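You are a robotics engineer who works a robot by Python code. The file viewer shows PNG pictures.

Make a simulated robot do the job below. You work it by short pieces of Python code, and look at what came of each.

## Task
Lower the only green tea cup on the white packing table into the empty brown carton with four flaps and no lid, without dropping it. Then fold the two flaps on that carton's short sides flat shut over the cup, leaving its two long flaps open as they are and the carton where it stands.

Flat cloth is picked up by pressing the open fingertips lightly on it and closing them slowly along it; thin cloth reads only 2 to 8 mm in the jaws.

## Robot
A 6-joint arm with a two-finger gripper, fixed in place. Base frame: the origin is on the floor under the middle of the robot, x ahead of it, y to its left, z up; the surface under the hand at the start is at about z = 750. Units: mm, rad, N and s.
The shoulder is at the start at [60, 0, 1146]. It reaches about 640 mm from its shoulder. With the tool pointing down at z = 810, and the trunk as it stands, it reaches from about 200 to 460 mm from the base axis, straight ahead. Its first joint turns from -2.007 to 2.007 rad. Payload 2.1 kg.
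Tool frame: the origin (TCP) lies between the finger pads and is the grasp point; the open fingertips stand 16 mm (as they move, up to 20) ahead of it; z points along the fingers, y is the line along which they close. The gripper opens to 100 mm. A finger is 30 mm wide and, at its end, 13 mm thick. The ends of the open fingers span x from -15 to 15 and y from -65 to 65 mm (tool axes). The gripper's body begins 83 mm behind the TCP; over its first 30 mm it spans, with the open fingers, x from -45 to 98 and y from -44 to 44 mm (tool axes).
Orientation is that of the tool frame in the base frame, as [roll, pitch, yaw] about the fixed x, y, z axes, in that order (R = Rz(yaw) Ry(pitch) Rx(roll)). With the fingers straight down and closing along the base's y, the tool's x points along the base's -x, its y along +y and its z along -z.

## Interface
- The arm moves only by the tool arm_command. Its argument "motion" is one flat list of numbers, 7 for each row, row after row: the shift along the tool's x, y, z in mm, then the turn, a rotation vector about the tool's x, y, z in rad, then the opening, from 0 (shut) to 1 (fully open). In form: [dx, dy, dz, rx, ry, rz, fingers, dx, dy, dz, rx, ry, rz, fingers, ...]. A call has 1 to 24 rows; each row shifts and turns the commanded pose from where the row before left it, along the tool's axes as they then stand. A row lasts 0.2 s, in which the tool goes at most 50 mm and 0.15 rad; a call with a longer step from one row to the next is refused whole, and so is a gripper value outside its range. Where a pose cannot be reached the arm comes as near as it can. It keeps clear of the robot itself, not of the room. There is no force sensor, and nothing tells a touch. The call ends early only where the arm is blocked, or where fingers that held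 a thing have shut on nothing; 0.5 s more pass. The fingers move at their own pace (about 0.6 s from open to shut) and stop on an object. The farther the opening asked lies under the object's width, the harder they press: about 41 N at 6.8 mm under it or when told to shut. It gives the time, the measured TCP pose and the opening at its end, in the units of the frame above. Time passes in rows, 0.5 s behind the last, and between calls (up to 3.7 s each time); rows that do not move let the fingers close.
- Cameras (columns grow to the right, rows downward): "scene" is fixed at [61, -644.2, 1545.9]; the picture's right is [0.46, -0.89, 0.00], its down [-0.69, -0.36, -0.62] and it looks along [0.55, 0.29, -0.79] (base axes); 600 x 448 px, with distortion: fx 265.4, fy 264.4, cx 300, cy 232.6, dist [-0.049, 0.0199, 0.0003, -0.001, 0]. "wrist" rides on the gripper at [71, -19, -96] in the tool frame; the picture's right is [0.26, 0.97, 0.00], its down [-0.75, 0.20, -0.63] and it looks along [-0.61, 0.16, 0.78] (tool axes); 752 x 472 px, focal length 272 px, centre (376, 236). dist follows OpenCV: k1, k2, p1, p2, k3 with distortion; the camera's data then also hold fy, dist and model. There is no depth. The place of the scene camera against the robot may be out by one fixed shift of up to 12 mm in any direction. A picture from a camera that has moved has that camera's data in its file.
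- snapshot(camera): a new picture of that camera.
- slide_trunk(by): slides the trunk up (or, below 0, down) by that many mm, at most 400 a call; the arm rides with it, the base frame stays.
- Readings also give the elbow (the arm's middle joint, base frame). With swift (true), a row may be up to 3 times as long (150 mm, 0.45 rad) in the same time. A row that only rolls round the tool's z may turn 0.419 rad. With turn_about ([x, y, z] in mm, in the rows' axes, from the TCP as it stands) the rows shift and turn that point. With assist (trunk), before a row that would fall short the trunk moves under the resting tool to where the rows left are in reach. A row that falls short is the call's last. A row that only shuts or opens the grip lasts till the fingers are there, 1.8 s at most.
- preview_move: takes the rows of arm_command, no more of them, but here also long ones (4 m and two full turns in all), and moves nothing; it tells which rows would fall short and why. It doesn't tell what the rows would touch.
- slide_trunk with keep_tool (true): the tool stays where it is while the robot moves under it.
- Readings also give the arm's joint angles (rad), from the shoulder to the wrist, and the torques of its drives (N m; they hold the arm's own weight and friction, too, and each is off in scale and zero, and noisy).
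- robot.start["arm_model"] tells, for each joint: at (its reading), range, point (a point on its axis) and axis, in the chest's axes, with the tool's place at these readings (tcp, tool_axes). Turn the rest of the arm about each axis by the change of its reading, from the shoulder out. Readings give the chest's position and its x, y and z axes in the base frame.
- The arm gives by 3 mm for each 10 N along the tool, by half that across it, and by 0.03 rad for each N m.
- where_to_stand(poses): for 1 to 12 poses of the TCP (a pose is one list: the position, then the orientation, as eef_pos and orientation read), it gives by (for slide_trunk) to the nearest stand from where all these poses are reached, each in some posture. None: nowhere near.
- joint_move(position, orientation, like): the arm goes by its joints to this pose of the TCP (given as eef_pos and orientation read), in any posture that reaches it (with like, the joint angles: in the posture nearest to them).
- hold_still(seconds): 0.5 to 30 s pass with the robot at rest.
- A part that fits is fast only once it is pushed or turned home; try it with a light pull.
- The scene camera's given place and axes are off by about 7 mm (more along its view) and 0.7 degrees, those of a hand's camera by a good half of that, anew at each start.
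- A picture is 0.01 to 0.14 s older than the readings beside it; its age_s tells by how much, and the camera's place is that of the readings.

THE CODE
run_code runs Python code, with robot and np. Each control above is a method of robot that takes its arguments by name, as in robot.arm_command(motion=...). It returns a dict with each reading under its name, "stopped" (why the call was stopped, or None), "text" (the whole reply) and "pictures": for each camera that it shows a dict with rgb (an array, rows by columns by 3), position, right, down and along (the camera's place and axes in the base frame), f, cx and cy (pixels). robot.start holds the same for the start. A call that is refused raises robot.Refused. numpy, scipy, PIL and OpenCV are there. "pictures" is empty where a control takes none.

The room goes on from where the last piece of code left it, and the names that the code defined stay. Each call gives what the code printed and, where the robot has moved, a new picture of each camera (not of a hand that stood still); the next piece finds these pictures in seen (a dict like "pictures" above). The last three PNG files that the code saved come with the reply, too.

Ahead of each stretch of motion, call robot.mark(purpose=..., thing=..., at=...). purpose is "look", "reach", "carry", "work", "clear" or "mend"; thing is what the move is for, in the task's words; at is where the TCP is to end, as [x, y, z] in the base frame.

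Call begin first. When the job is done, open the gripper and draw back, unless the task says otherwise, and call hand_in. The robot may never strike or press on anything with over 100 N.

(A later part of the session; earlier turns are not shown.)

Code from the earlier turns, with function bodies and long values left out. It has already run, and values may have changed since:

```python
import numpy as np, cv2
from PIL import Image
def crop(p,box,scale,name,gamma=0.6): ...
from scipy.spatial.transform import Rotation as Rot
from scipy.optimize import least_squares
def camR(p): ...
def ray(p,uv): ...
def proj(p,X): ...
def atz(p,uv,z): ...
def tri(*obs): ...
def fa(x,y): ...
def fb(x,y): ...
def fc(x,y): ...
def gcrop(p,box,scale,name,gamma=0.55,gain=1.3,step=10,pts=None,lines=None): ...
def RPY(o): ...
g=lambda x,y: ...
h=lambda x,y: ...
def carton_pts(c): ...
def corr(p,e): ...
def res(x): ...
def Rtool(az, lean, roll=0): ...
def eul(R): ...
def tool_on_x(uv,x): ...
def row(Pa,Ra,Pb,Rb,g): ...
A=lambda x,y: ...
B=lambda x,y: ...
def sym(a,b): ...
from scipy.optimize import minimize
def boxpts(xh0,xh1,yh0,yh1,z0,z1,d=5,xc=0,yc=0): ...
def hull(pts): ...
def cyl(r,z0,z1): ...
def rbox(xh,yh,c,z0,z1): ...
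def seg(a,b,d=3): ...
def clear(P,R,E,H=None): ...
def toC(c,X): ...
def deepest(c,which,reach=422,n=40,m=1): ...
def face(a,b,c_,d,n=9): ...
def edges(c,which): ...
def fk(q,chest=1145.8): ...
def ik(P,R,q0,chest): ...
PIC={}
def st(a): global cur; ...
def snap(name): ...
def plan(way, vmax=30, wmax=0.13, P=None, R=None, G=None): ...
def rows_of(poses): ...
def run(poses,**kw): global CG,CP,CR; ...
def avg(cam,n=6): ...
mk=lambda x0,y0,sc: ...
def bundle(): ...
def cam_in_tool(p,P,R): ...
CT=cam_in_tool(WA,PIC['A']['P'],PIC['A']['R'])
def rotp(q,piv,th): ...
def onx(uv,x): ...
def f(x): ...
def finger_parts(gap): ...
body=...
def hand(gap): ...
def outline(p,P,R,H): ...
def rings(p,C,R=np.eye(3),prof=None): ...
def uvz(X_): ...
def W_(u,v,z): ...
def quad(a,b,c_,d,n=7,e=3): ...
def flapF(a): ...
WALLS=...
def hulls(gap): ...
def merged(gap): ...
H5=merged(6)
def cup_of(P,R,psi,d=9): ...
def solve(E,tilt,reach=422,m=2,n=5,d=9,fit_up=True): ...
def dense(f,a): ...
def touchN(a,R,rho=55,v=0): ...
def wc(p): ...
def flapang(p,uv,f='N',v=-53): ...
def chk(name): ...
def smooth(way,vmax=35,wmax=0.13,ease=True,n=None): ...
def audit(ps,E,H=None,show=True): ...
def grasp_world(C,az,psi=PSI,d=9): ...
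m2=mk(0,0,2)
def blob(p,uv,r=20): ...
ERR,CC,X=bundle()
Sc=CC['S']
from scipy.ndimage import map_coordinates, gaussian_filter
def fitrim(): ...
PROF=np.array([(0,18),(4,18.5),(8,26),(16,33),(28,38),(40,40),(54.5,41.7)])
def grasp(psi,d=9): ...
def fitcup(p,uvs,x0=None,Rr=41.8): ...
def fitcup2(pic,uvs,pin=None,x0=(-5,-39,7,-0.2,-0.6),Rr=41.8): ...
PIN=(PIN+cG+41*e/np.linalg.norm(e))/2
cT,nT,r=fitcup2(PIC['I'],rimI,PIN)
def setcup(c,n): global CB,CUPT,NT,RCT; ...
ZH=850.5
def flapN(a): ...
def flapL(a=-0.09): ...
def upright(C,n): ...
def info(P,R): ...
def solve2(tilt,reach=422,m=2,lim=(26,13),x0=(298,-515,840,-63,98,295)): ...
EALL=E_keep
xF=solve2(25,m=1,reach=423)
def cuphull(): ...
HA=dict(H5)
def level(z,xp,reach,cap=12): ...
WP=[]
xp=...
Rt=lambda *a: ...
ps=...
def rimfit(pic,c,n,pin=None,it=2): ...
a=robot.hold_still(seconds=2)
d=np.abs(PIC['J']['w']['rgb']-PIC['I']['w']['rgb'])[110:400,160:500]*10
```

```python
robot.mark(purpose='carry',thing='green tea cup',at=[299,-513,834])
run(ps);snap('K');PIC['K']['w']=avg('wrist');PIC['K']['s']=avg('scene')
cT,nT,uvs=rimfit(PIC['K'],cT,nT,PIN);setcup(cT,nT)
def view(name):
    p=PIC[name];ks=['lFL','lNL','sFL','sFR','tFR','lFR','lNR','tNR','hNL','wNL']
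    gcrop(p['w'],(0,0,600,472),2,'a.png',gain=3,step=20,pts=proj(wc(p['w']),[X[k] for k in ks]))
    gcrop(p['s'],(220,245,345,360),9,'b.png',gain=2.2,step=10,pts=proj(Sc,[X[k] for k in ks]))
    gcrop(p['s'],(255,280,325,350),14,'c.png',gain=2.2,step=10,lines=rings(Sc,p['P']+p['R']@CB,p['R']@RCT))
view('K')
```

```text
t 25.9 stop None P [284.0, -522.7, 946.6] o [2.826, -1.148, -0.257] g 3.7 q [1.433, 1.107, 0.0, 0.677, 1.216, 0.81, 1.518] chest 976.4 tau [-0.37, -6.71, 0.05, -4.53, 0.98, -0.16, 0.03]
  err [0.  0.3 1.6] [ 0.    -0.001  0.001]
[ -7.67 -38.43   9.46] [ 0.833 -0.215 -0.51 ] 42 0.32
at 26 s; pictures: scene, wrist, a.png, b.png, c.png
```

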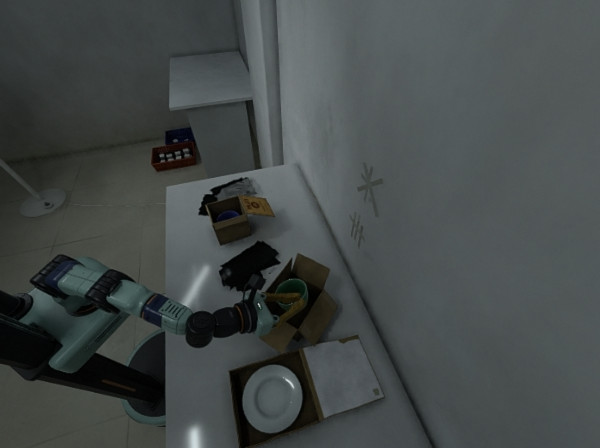

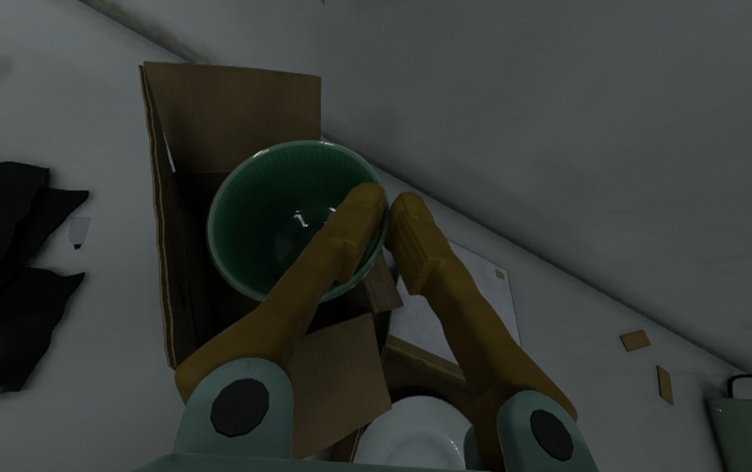

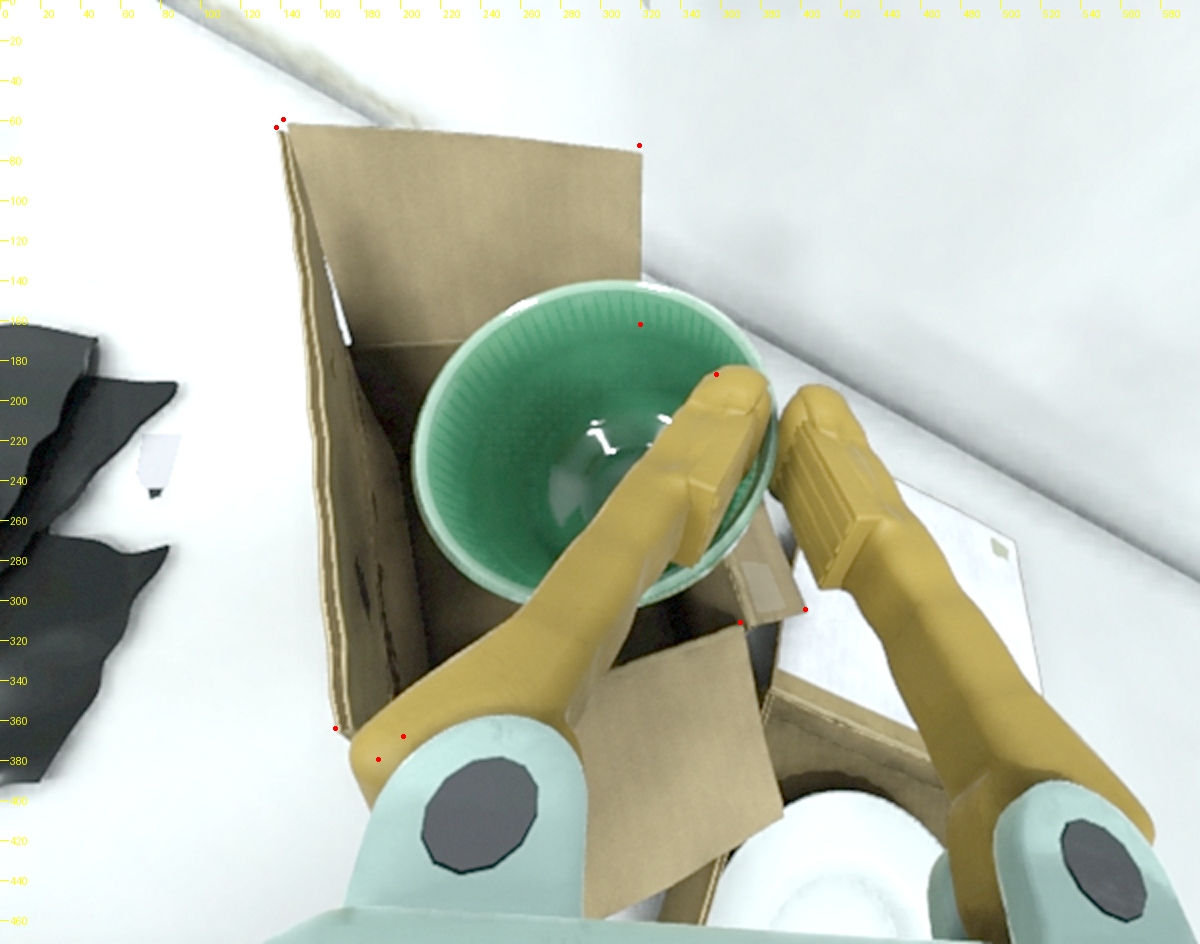

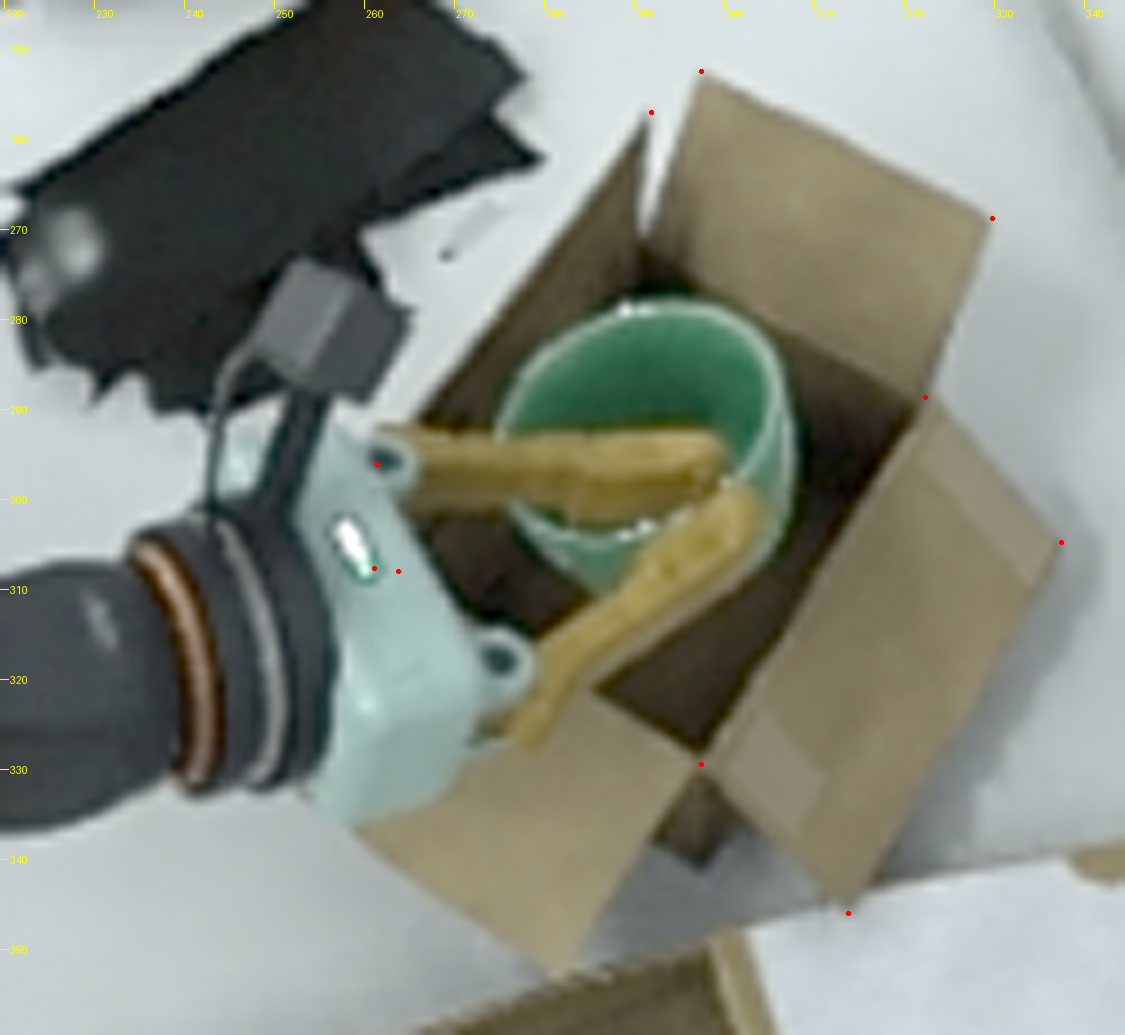

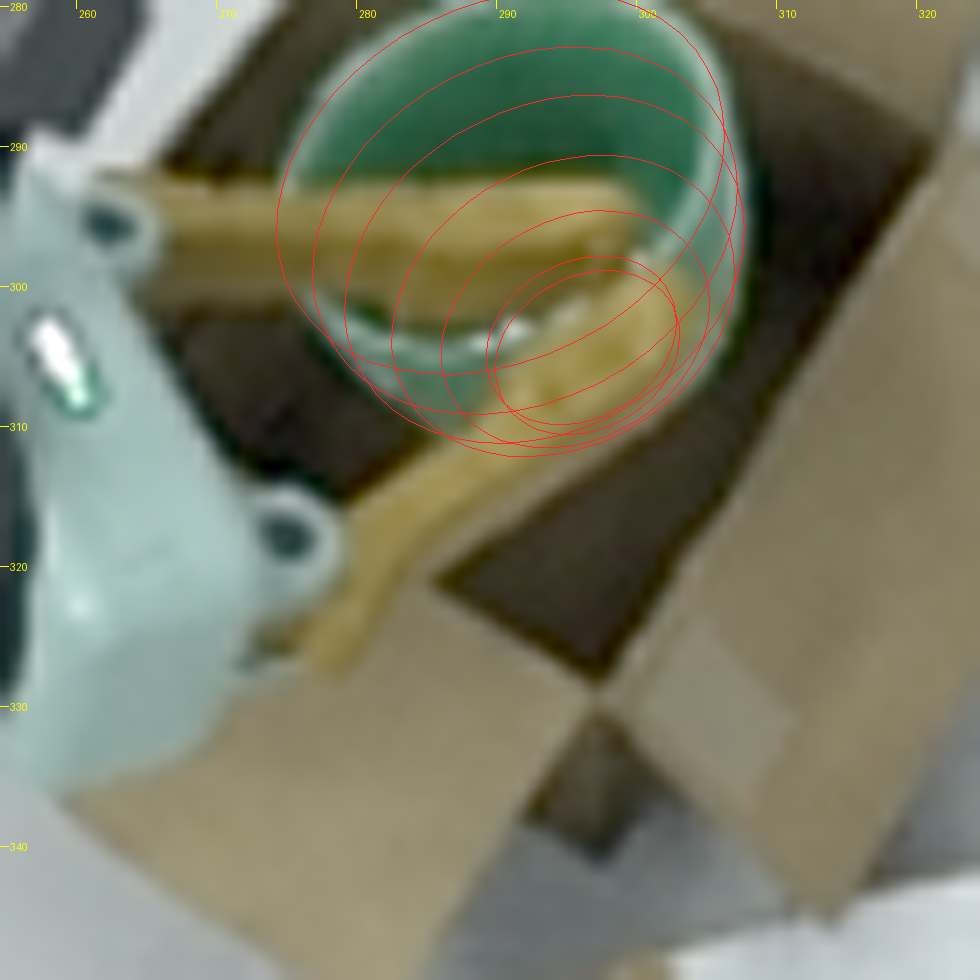

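```python
s14=mk(255,280,14);s9=mk(220,245,9)
rimKS=[s14(*q) for q in [(285,220),(305,285),(380,338),(450,348),(520,336),(650,265),(705,185),(714,110),(685,48)]]+[s9(*q) for q in [(670,301),(583,326),(525,379)]]
p=PIC['K'];pw=corr(CT,ERR[6:12]);psn=cam_in_tool(Sc,p['P'],p['R'])
def f(x):
    n=np.array([1.,x[3],x[4]]);n/=np.linalg.norm(n);c=x[:3];r=[]
    for cam,L,Rr,sg,sh in ((pw,uvs,41.8,0.6,0),(psn,rimKS,40.4,0.7,x[5:7])):
        for uv in L:
            o_,d=ray(cam,np.array(uv)+sh);Y=o_+d*((c-o_)@n)/(d@n);r.append((np.linalg.norm(Y-c)-Rr)/sg)
    return r+[(PIN-c)@n/1.5]+list(x[5:7]/0.6)
o=least_squares(f,np.r_[cT,nT[1]/nT[0],nT[2]/nT[0],0,0]);n=np.array([1,o.x[3],o.x[4]]);n/=np.linalg.norm(n);print(o.x,n,np.degrees(np.arccos((p['R']@n)[2])),np.round(o.fun[-15:],1))
cT,nT=o.x[:3],n;setcup(cT,nT);HA['cup']=cuphull()
print(flapang(wc(p['w']),m2(785,816)))
xF=solve2(25,m=1,reach=423)
WP=[];xp=xF
for z,rc in ((845,421),(860,420),(880,419),(905,418),(930,418)):
    xp=level(z,xp,rc);WP.append(xp)
```

```text
[ -7.784 -38.908   9.93   -0.271  -0.602   0.167   1.129] [ 0.834 -0.226 -0.502] 21.846876134016693 [-0.5 -0.1 -0.4 -0.4 -0.7  0.7  0.6 -0.6 -2.3  1.1  0.4 -1.   0.4  0.3  1.9]
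(array([102.4]), array([-0.2,  0.3]))
[-32.   57.5 165.9] P [ 299.  -512.7  835.7] gap 4.7 tilt 25.0 [0.21 0.37 0.91] base [-23. -11. 767.] u -55.0 28.0 v -36.0 48.0 reach 423.0 {'ear': 2.3, 'body': 1.0, 'cam': 1.0, 'con': 1.0, 'p': 5.2, 'm': 1.0, 'h': 3.0}
[-33.4  58.9 164.6] clr 5.3 P [ 294.5 -517.3  845. ] gap 13.4 tilt 26.2 [0.2  0.39 0.9 ] base [-26. -18. 776.] u -58.0 25.0 v -42.0 42.0 reach 421.0 {'ear': 5.3, 'body': 5.3, 'cam': 5.3, 'con': 6.0, 'p': 5.3, 'm': 5.8}
[-32.2  60.6 168.1] clr 7.7 P [ 289.4 -516.8  860. ] gap 30.0 tilt 23.4 [0.16 0.36 0.92] base [-27. -16. 792.] u -62.0 21.0 v -41.0 43.0 reach 420.0 {}
[-33.6  62.5 175.8] clr 11.3 P [ 287.4 -521.9  880. ] gap 54.3 tilt 17.1 [0.1  0.28 0.96] base [-22. -17. 814.] u -59.0 24.0 v -45.0 39.0 reach 419.0 {}
[-34.5  63.8 175.8] clr 12.0 P [ 285.  -524.4  905. ] gap 79.4 tilt 17.5 [0.09 0.29 0.95] base [-23. -20. 840.] u -61.0 22.0 v -49.0 35.0 reach 418.0 {}
[-35.   64.1 175.8] clr 12.0 P [ 284.9 -523.8  930. ] gap 104.4 tilt 17.6 [0.09 0.29 0.95] base [-23. -20. 865.] u -60.0 23.0 v -48.0 36.0 reach 418.0 {}
at 26 s; pictures: none, as the robot has not moved
```

```python
ps=smooth([([285,-524,905],Rt(-34,64.5,172),0),([287.5,-521.5,880],Rt(-33.3,62.5,171),0),([292,-517,852],Rt(-32.8,59.7,167),0)],vmax=12)
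audit(ps,EALL,HA);print(robot.preview_move(motion=rows_of(ps))['text'])
run(ps);snap('L');PIC['L']['w']=avg('wrist');PIC['L']['s']=avg('scene')
info(PIC['L']['P'],PIC['L']['R']);_=rimfit(PIC['L'],cT,nT,PIN);view('L')
```

```text
[ 284. -523.  941.] step 4 0.0 g 0.0 q [1.43 1.12 0.68 1.23 0.8  1.5 ] 0.0 clr 13.2 cup
[ 284. -524.  932.] step 9 0.01 g 0.0 q [1.43 1.14 0.67 1.23 0.8  1.49] 0.0 clr 12.2 cup
[ 284. -524.  920.] step 11 0.01 g 0.0 q [1.43 1.17 0.66 1.22 0.8  1.49] 0.0 clr 14.3 cup
[ 285. -524.  909.] step 11 0.01 g 0.0 q [1.43 1.2  0.64 1.22 0.79 1.48] 0.0 clr 12.2 h
[ 286. -524.  898.] step 11 0.01 g 0.0 q [1.42 1.23 0.62 1.21 0.79 1.48] 0.0 clr 9.2 cup
[ 287. -522.  887.] step 11 0.02 g 0.0 q [1.42 1.26 0.61 1.19 0.79 1.47] 0.0 clr 9.0 cup
[ 288. -521.  876.] step 11 0.03 g 0.0 q [1.42 1.28 0.59 1.18 0.79 1.46] 0.0 clr 8.9 t
[ 290. -519.  865.] step 11 0.03 g 0.0 q [1.41 1.31 0.57 1.16 0.78 1.44] 0.0 clr 5.9 t
[ 291. -518.  856.] step 9 0.03 g 0.0 q [1.4  1.33 0.56 1.15 0.78 1.43] 0.0 clr 6.9 t
[ 292. -517.  852.] step 4 0.01 g 0.0 q [1.4  1.34 0.56 1.14 0.77 1.42] 0.0 clr 6.8 ear
every row is in reach
t 28.3 stop None P [293.4, -517.2, 852.1] o [2.778, -1.0, -0.147] g 3.7 q [1.398, 1.342, 0.0, 0.534, 1.122, 0.782, 1.44] chest 976.4 tau [-0.31, -6.83, 0.07, -4.45, 0.78, -0.12, 0.08]
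  err [ 1.4 -0.2  0.1] [ 0.002 -0.001 -0.   ]
P [ 293.4 -517.2  852.1] gap 21.6 tilt 24.2 [0.18 0.37 0.91] base [-25. -17. 784.] u -58.0 25.0 v -41.0 43.0 reach 421.2 {}
[ -7.19 -37.44  10.37] [ 0.84  -0.199 -0.505] 43 0.34
at 28 s; pictures: scene, wrist, a.png, b.png, c.png
```

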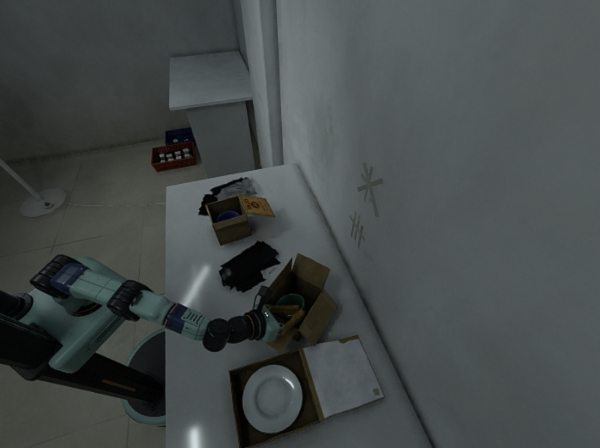

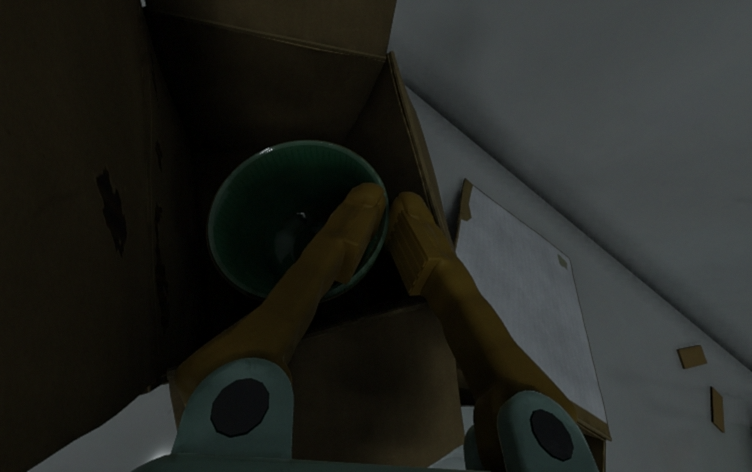

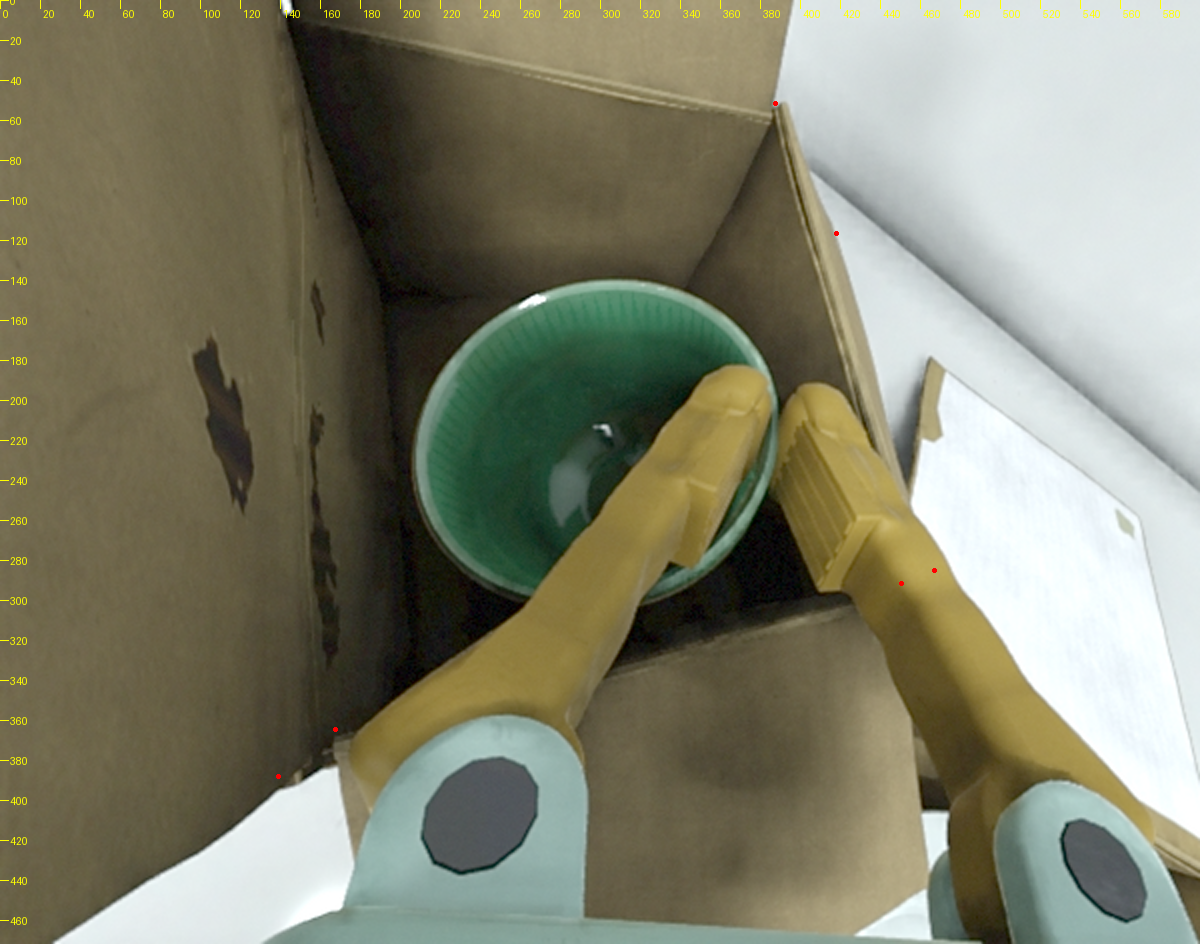

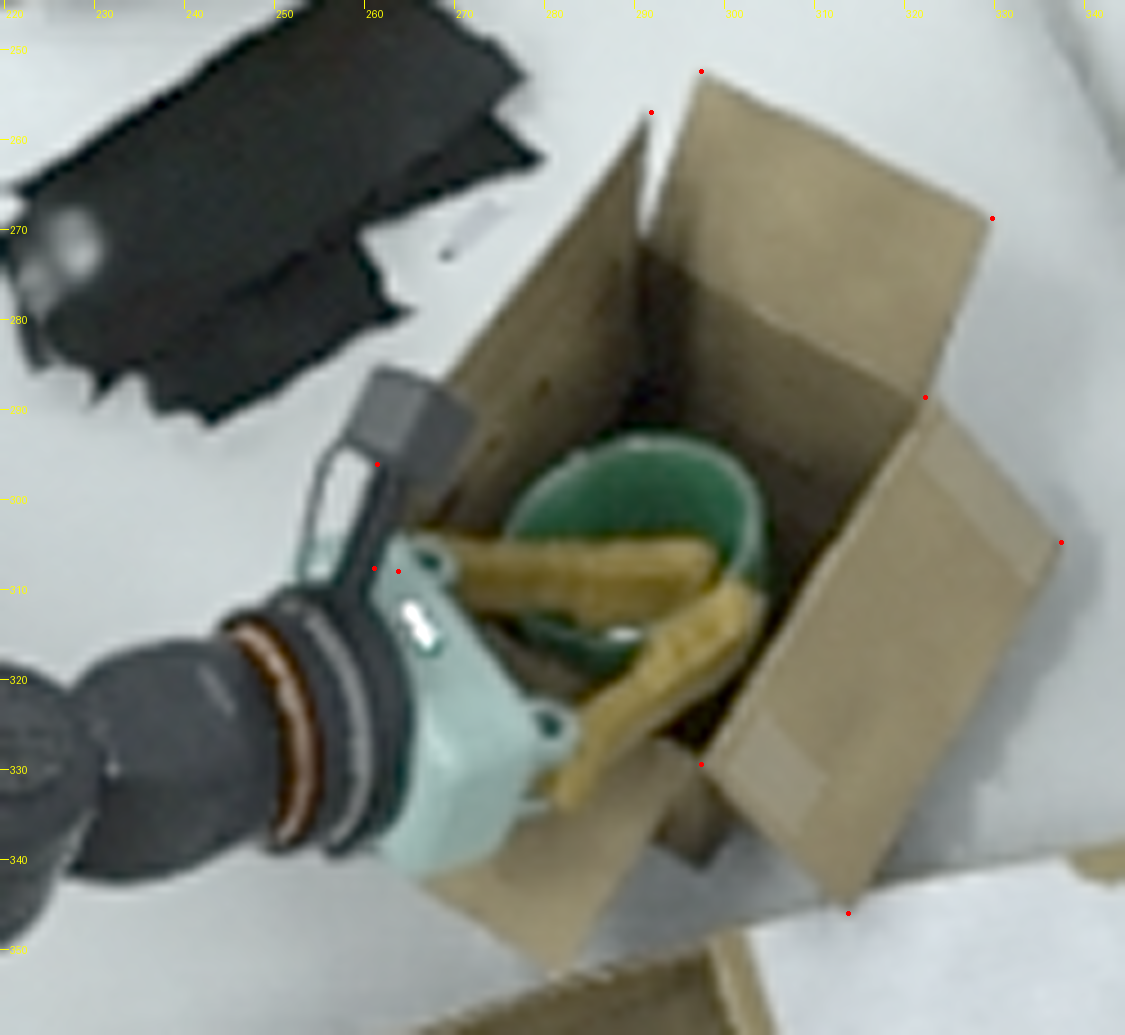

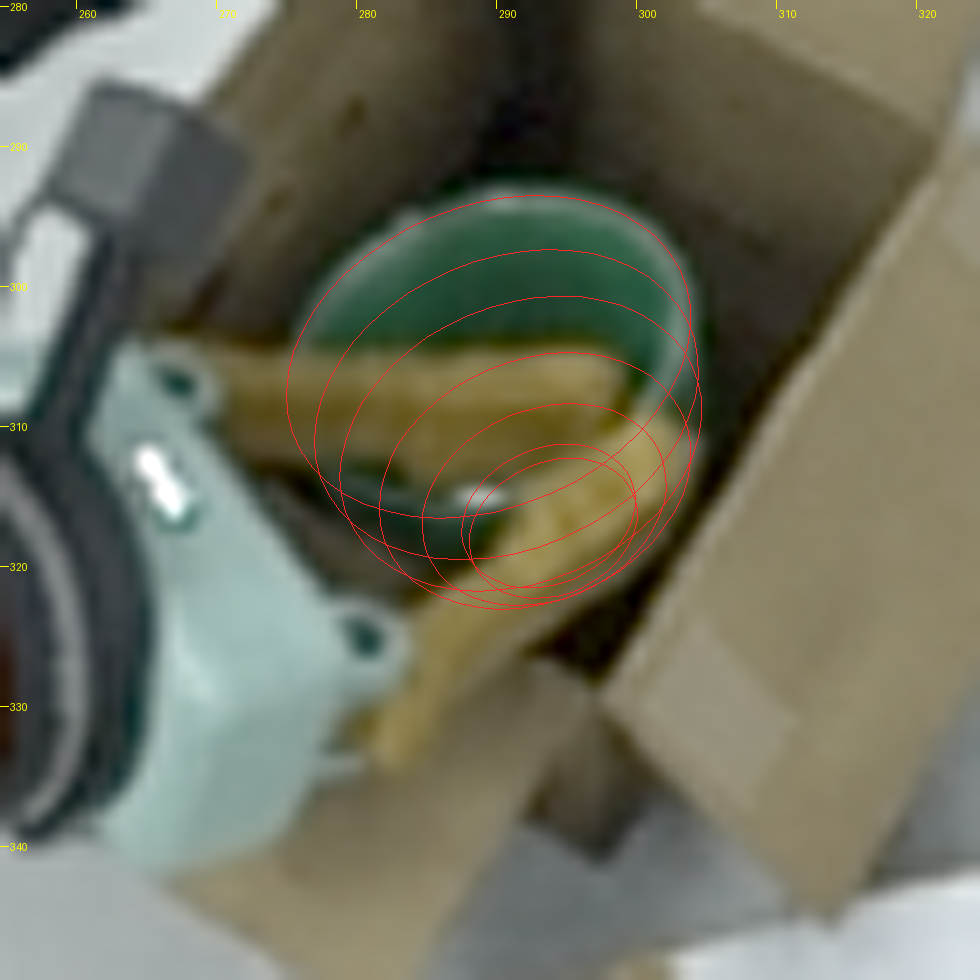

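```python
def posefix(name,ob,show=True):
    p=PIC[name];cam=corr(CT,ERR[6:12])
    def pr(x): return p['P']+x[:3],Rot.from_rotvec(x[3:]).as_matrix()@p['R']
    def f(x):
        P,R=pr(x);r=[]
        for k,uv in ob.items(): r+=list(proj(cam,(X[k]-P)@R)[0]-uv)
        return np.r_[r,x[:3]/3,x[3:]/0.01]
    o=least_squares(f,np.zeros(6),x_scale='jac',loss='soft_l1');print(name,o.x,dict(zip(ob,o.fun[:-6].reshape(-1,2).round(1).tolist())));return o.x
obK={'sFL':m2(288,123),'sFR':m2(642,153),'lFL':m2(282,132),'lNR':m2(806,612),'tNR':m2(744,625),'lNL':m2(344,735),'p3':m2(179,383),'p4':m2(171,546),'p5':m2(154,494),'q2':m2(1017,541),'q3':m2(999,547),'q6':blob(PIC['K']['w'],(635,340)),'q7':blob(PIC['K']['w'],(665,384),22)}
obL={'hNL':m2(333,741),'wNL':m2(279,791),'q1':m2(931,355),'q2':m2(1140,517),'q3':m2(1124,522),'q6':blob(PIC['L']['w'],(691,356)),'q7':blob(PIC['L']['w'],(717,409),25),'tFR':m2(778,108),'q4':(607.5,423)}
dK=posefix('K',obK);dL=posefix('L',obL)
p=PIC['L'];PL,RL=p['P']+dL[:3],Rot.from_rotvec(dL[3:]).as_matrix()@p['R'];info(PL,RL)
def camw(P,R):
    c=corr(CT,ERR[6:12]);q=dict(c);q['position']=P+R@c['position']
    for k in('right','down','along'): q[k]=R@c[k]
    return q
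cL=camw(PL,RL);print(uvz(cL['position']))
print('hinge line',uvz([atz(cL,m2(*q),850.5) for q in [(610,676),(720,645),(845,607)]]).round(1))
print('floor corner',uvz([atz(cL,m2(385,297),z) for z in (752,755,758)]).round(1))
gcrop(p['w'],(0,0,600,472),2,'a.png',gain=3,step=20,lines=[list(proj(cL,np.array(L))) for L in [[W_(-69.5,55.5,854),W_(-69.3,52.5,890)],[W_(-69,53,ZH),W_(-69,-54,ZH)],[W_(-69,-56,854),W_(69,-56,854)],[W_(-67,55,755),W_(67,55,755),W_(67,-55,755)]]])
gcrop(p['s'],(235,275,325,355),12,'b.png',gain=2.2,lines=outline(Sc,PL,RL,hand(4)))
```

```text
K [ 1.353  0.81   0.11  -0.001  0.002 -0.   ] {'sFL': [-0.2, -0.1], 'sFR': [0.5, -2.5], 'lFL': [0.0, -0.5], 'lNR': [0.8, 0.1], 'tNR': [-0.1, 0.1], 'lNL': [-0.6, -0.1], 'p3': [1.7, 1.1], 'p4': [0.2, 0.4], 'p5': [0.6, 0.7], 'q2': [-0.9, 0.2], 'q3': [0.3, 1.0], 'q6': [-0.5, 0.2], 'q7': [-0.8, -0.5]}
L [ 0.579  0.949  0.121 -0.     0.003  0.002] {'hNL': [1.1, 0.3], 'wNL': [-0.7, -0.6], 'q1': [0.2, 0.7], 'q2': [0.0, -0.4], 'q3': [1.1, 0.4], 'q6': [0.1, -0.1], 'q7': [-0.6, -1.1], 'tFR': [-1.0, -0.2], 'q4': [0.1, 2.3]}
P [ 294.  -516.3  852.2] gap 21.7 tilt 24.2 [0.18 0.37 0.91] base [-25. -16. 784.] u -58.0 25.0 v -40.0 44.0 reach 420.6 {'ear': 5.5}
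[[-59.524  29.994 954.512]]
hinge line [[-69.1  13.5 850.5]
 [-69.   -7.8 850.5]
 [-68.4 -37.9 850.5]]
floor corner [[ 66.6  52.6 752. ]
 [ 64.8  52.3 755. ]
 [ 62.9  51.9 758. ]]
at 28 s; pictures: a.png, b.png
```

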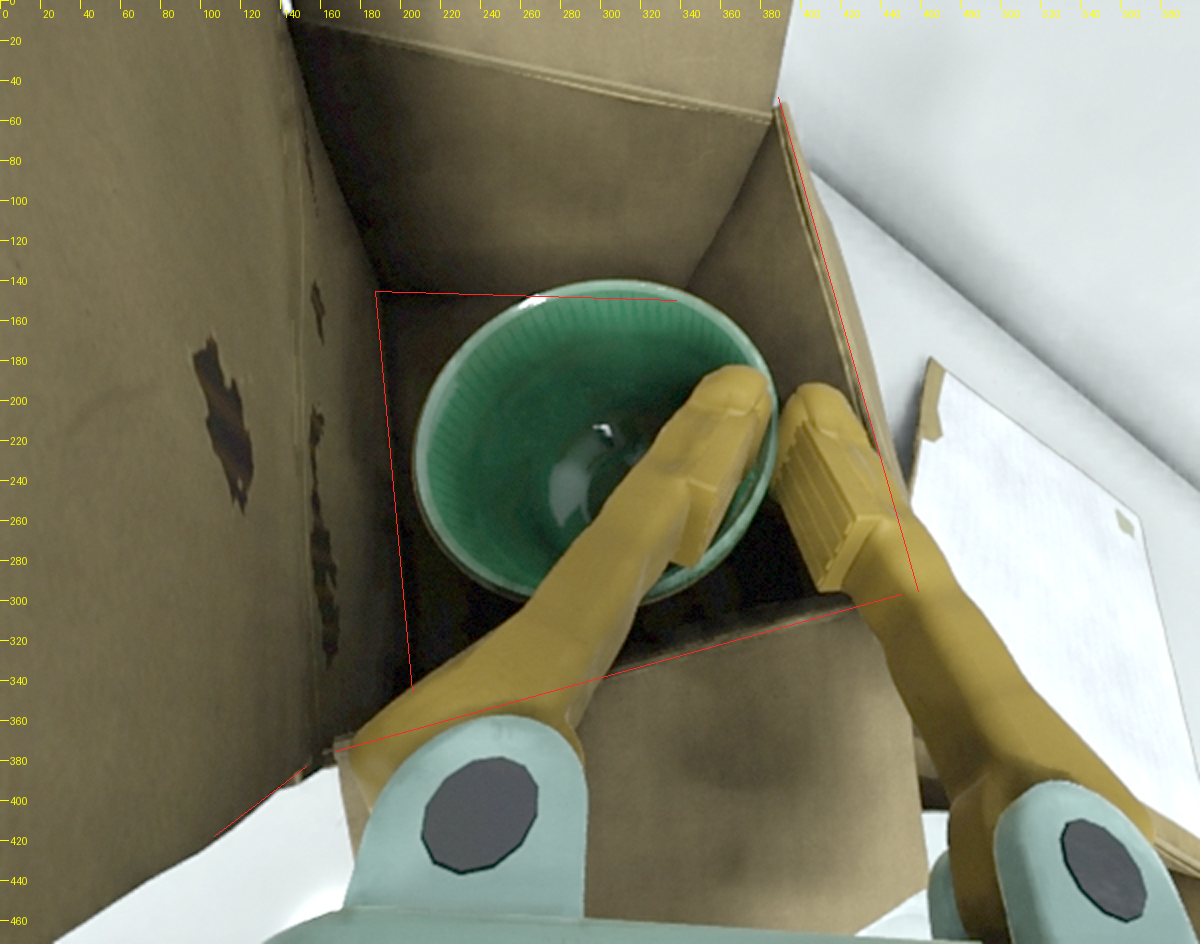

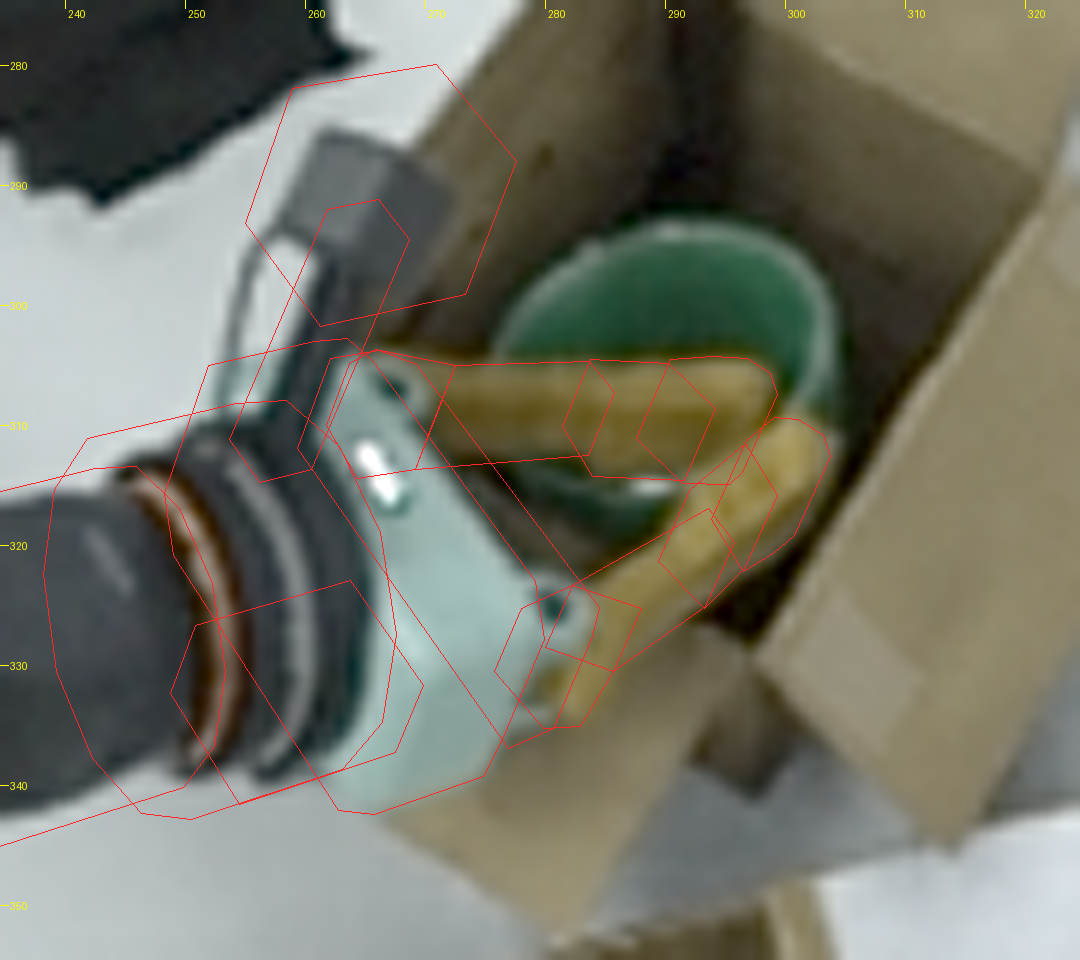

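```python
body['cam']=np.array(boxpts(15,15,13,13,-94,-123,xc=81,yc=-22,d=100));H5=merged(4);H0=merged(0);HA=dict(H5);HA['cup']=cuphull()
OFF=np.array([2.0,0.75,0.2])
xF=solve2(25,m=0.7,reach=422.7)
PF,RF=xF[:3],Rtool(*xF[3:]/100)
ps=plan([(PF-OFF+[-1,-1,5],RF,0,5),(PF-OFF,RF,0,2.5)]);audit([(P+OFF,R,g_) for P,R,g_ in ps],EALL,HA)
t_=robot.preview_move(motion=rows_of(ps))['text'];print(t_)
if t_.startswith('every'):
    run(ps);snap('M');PIC['M']['w']=avg('wrist');PIC['M']['s']=avg('scene')
    info(PIC['M']['P']+dL[:3],PIC['M']['R']);_=rimfit(PIC['M'],cT,nT,PIN);view('M')
def diff(a,b,cam,box,sc,name,k=10):
    d=np.abs(PIC[a][cam]['rgb'].astype(float)-PIC[b][cam]['rgb'])[box[1]:box[3],box[0]:box[2]]*k
    Image.fromarray(cv2.resize(np.clip(d,0,255).astype(np.uint8),None,fx=sc,fy=sc)).save(name)
diff('M','L','s',(220,240,350,360),7,'c.png')
```

```text
[-31.4  57.5 165.9] P [ 299.8 -510.9  834.7] gap 3.7 tilt 25.0 [0.2  0.37 0.91] base [-22.  -9. 766.] u -54.0 29.0 v -34.0 50.0 reach 422.7 {'ear': 1.2, 'body': 0.7, 'cam': 1.5, 'con': 0.7, 'm': 0.7, 'h': 2.5}
[ 296. -515.  848.] step 6 0.02 g 0.0 q [1.39 1.35 0.53 1.11 0.78 1.44] 0.0 clr 4.7 ear
[ 297. -513.  844.] step 5 0.02 g 0.0 q [1.38 1.37 0.49 1.08 0.79 1.46] 0.0 clr 3.3 ear
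[ 299. -512.  840.] step 5 0.02 g 0.0 q [1.38 1.4  0.44 1.04 0.81 1.5 ] 0.0 clr 1.8 body
[ 299. -512.  838.] step 2 0.0 g 0.0 q [1.38 1.4  0.45 1.05 0.8  1.48] 0.0 clr 1.4 body
[ 299. -511.  836.] step 2 0.0 g 0.0 q [1.38 1.4  0.46 1.06 0.8  1.47] 0.0 clr 1.1 body
[ 300. -511.  835.] step 2 0.0 g 0.0 q [1.38 1.4  0.47 1.06 0.79 1.46] 0.0 clr 0.7 body
every row is in reach
t 29.7 stop None P [298.2, -513.1, 835.9] o [2.776, -0.955, -0.113] g 3.7 q [1.381, 1.456, 0.0, 0.342, 1.002, 0.829, 1.55] chest 976.4 tau [0.11, -6.36, 0.13, -4.74, 0.92, -0.29, 0.03]
  err [ 0.4 -1.5  1.4] [-0.     0.003 -0.002]
P [ 298.8 -512.2  836. ] gap 5.0 tilt 25.1 [0.21 0.37 0.91] base [-23. -11. 767.] u -55.0 28.0 v -35.0 49.0 reach 423.5 {'ear': 2.4, 'body': 1.7, 'cam': 2.9, 'con': 1.7, 'p': 5.7, 'm': 1.3, 'h': 3.1}
[ -7.73 -38.7   12.08] [ 0.842 -0.233 -0.487] 44 0.32
at 30 s; pictures: scene, wrist, a.png, b.png, c.png
```

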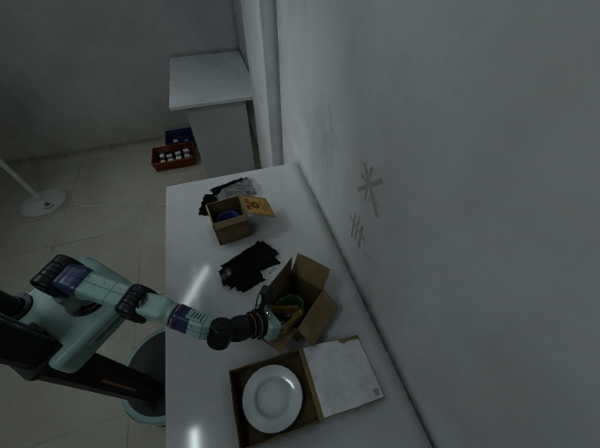

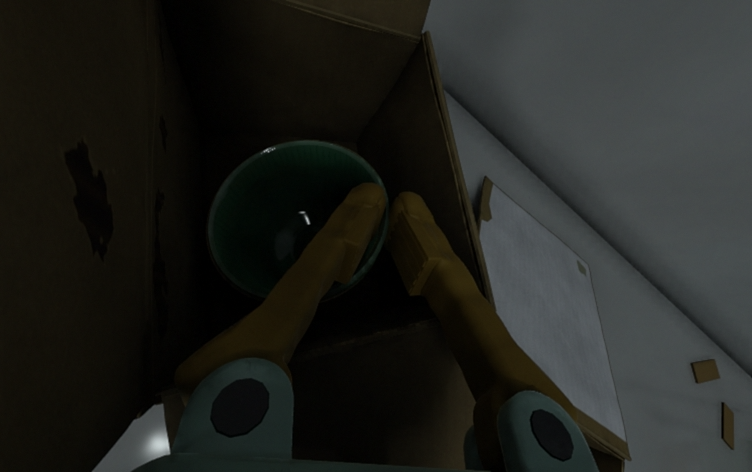

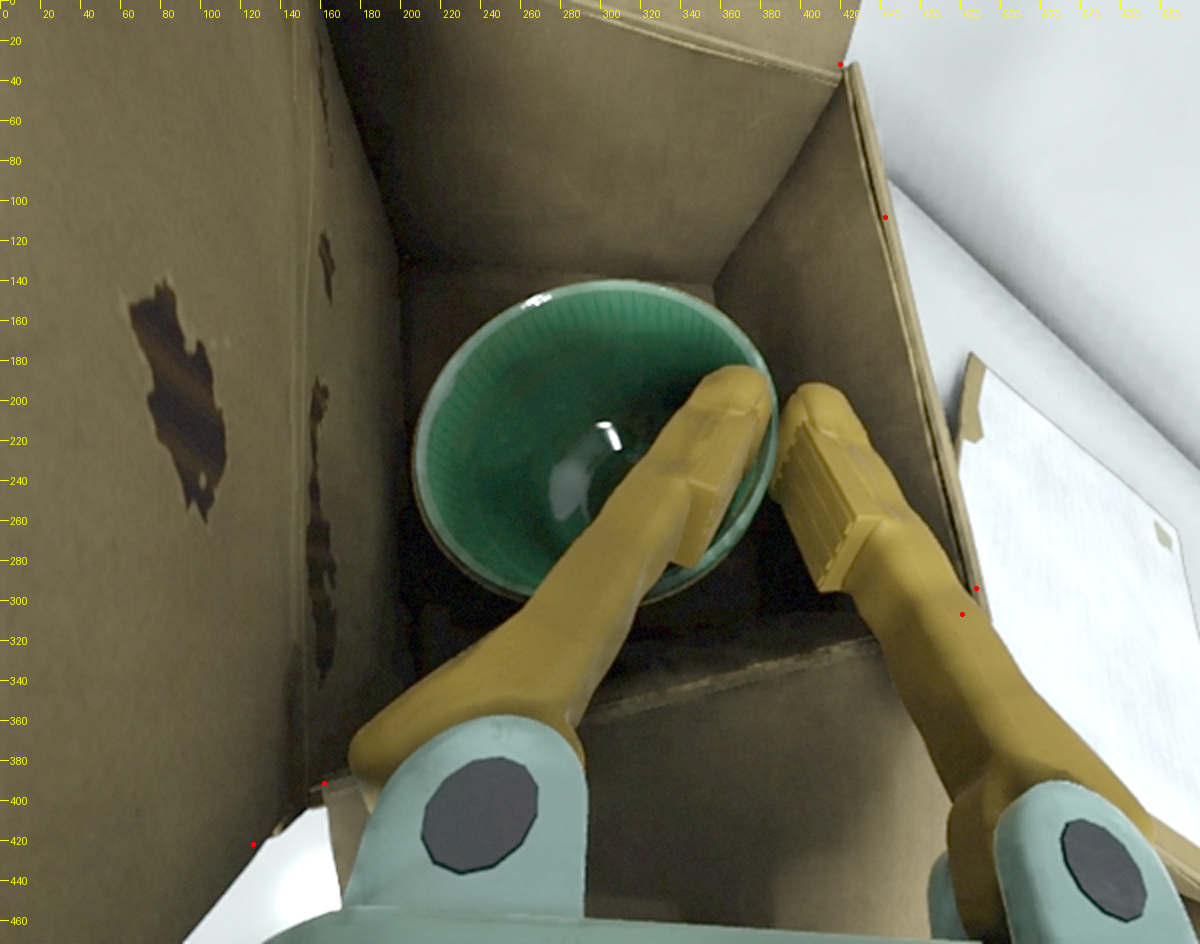

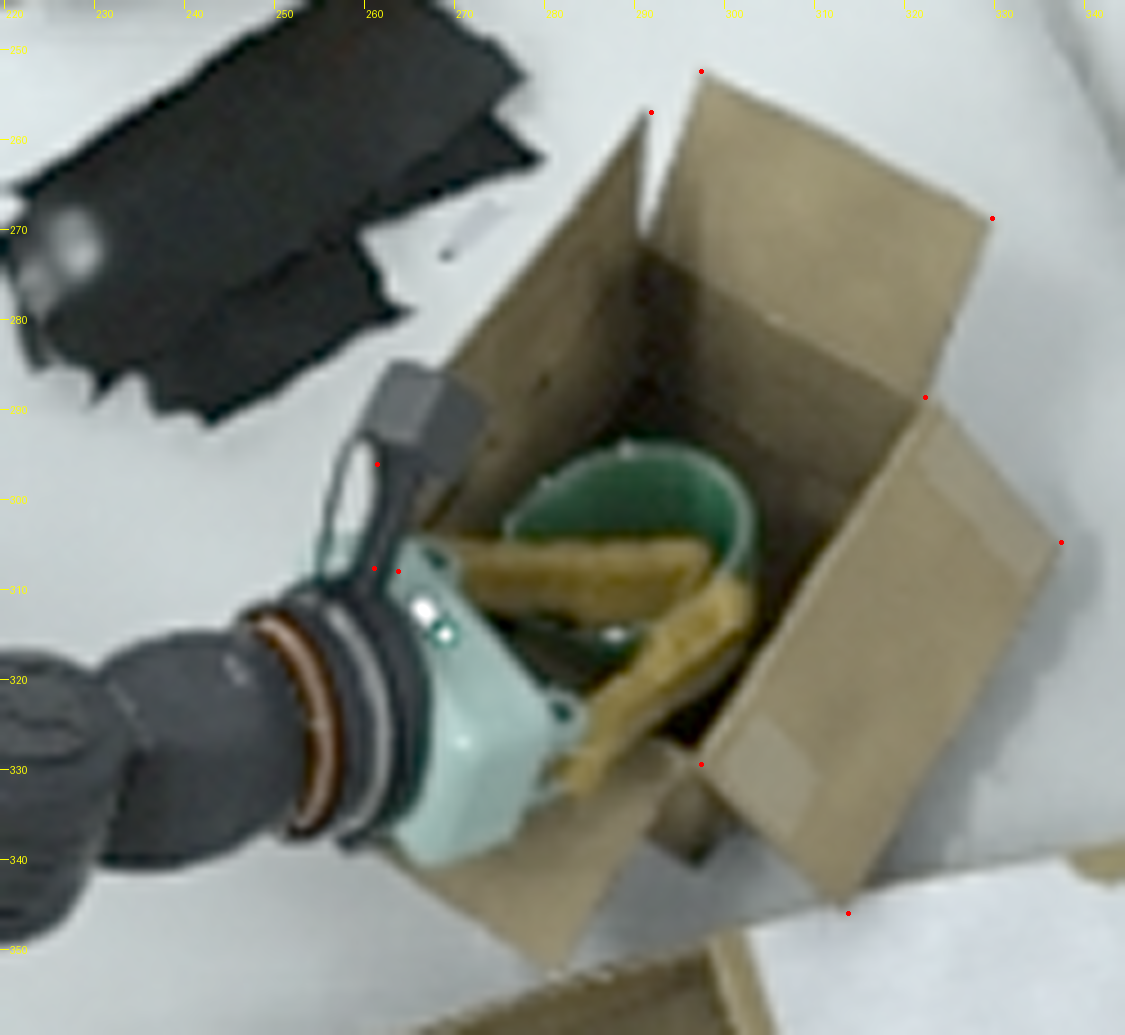

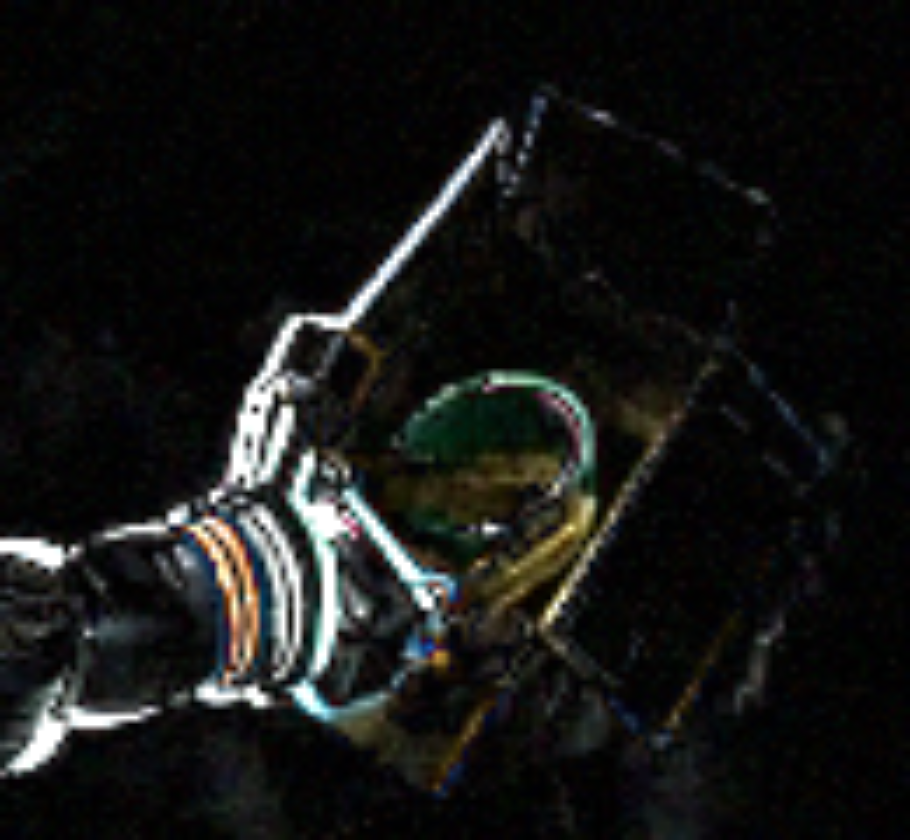

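```python
EALL=np.concatenate([WALLS,flapL(np.radians(3)),flapN(np.radians(103)),flapF(0.5)])
xF=solve2(24.5,m=0.7,reach=422.7,lim=(23,10))
OFF=np.array([1.2,-0.2,1.0])
PF,RF=xF[:3],Rtool(*xF[3:]/100)
ps=plan([(PF-OFF,RF,0,1.8)],wmax=0.02);audit([(P+OFF,R,g_) for P,R,g_ in ps],WALLS,HA)
t_=robot.preview_move(motion=rows_of(ps))['text'];print(t_)
if t_.startswith('every'):
    run(ps);snap('N');PIC['N']['w']=avg('wrist');PIC['N']['s']=avg('scene')
    info(PIC['N']['P']+dL[:3],PIC['N']['R']);view('N')
    diff('N','L','s',(220,240,350,360),7,'b.png');diff('N','M','w',(160,110,500,400),3,'c.png',k=15)
```

```text
[-34.   54.7 166.7] P [ 301.7 -512.4  832. ] gap 1.4 tilt 24.4 [0.26 0.32 0.91] base [-22.  -9. 764.] u -53.0 31.0 v -35.0 49.0 reach 422.7 {'ear': 2.8, 'body': 0.7, 'con': 3.0, 'm': 0.7, 'h': 4.3}
[ 300. -512.  835.] step 2 0.02 g 0.0 q [1.37 1.41 0.45 1.03 0.79 1.51] 0.0 clr 1.9 m
[ 300. -512.  834.] step 1 0.02 g 0.0 q [1.36 1.4  0.46 1.01 0.77 1.54] 0.0 clr 1.9 m
[ 301. -512.  833.] step 1 0.02 g 0.0 q [1.36 1.39 0.47 0.99 0.76 1.57] 0.0 clr 1.8 m
[ 302. -512.  832.] step 1 0.02 g 0.0 q [1.35 1.39 0.47 0.96 0.75 1.6 ] 0.0 clr 1.7 m
every row is in reach
t 30.9 stop None P [301.4, -513.2, 831.6] o [2.823, -0.914, -0.202] g 3.7 q [1.349, 1.398, 0.0, 0.435, 0.939, 0.757, 1.627] chest 976.4 tau [-0.19, -6.37, 0.06, -4.34, 0.74, -0.19, 0.05]
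  err [ 0.9 -1.   0.6] [-0.002  0.004 -0.   ]
P [ 302.  -512.3  831.7] gap 1.0 tilt 24.6 [0.26 0.33 0.91] base [-22.  -9. 763.] u -52.0 31.0 v -35.0 49.0 reach 422.4 {'ear': 2.8, 'body': 0.1, 'con': 2.7, 'm': 0.8, 'h': 4.1}
at 31 s; pictures: scene, wrist, a.png, b.png, c.png
```

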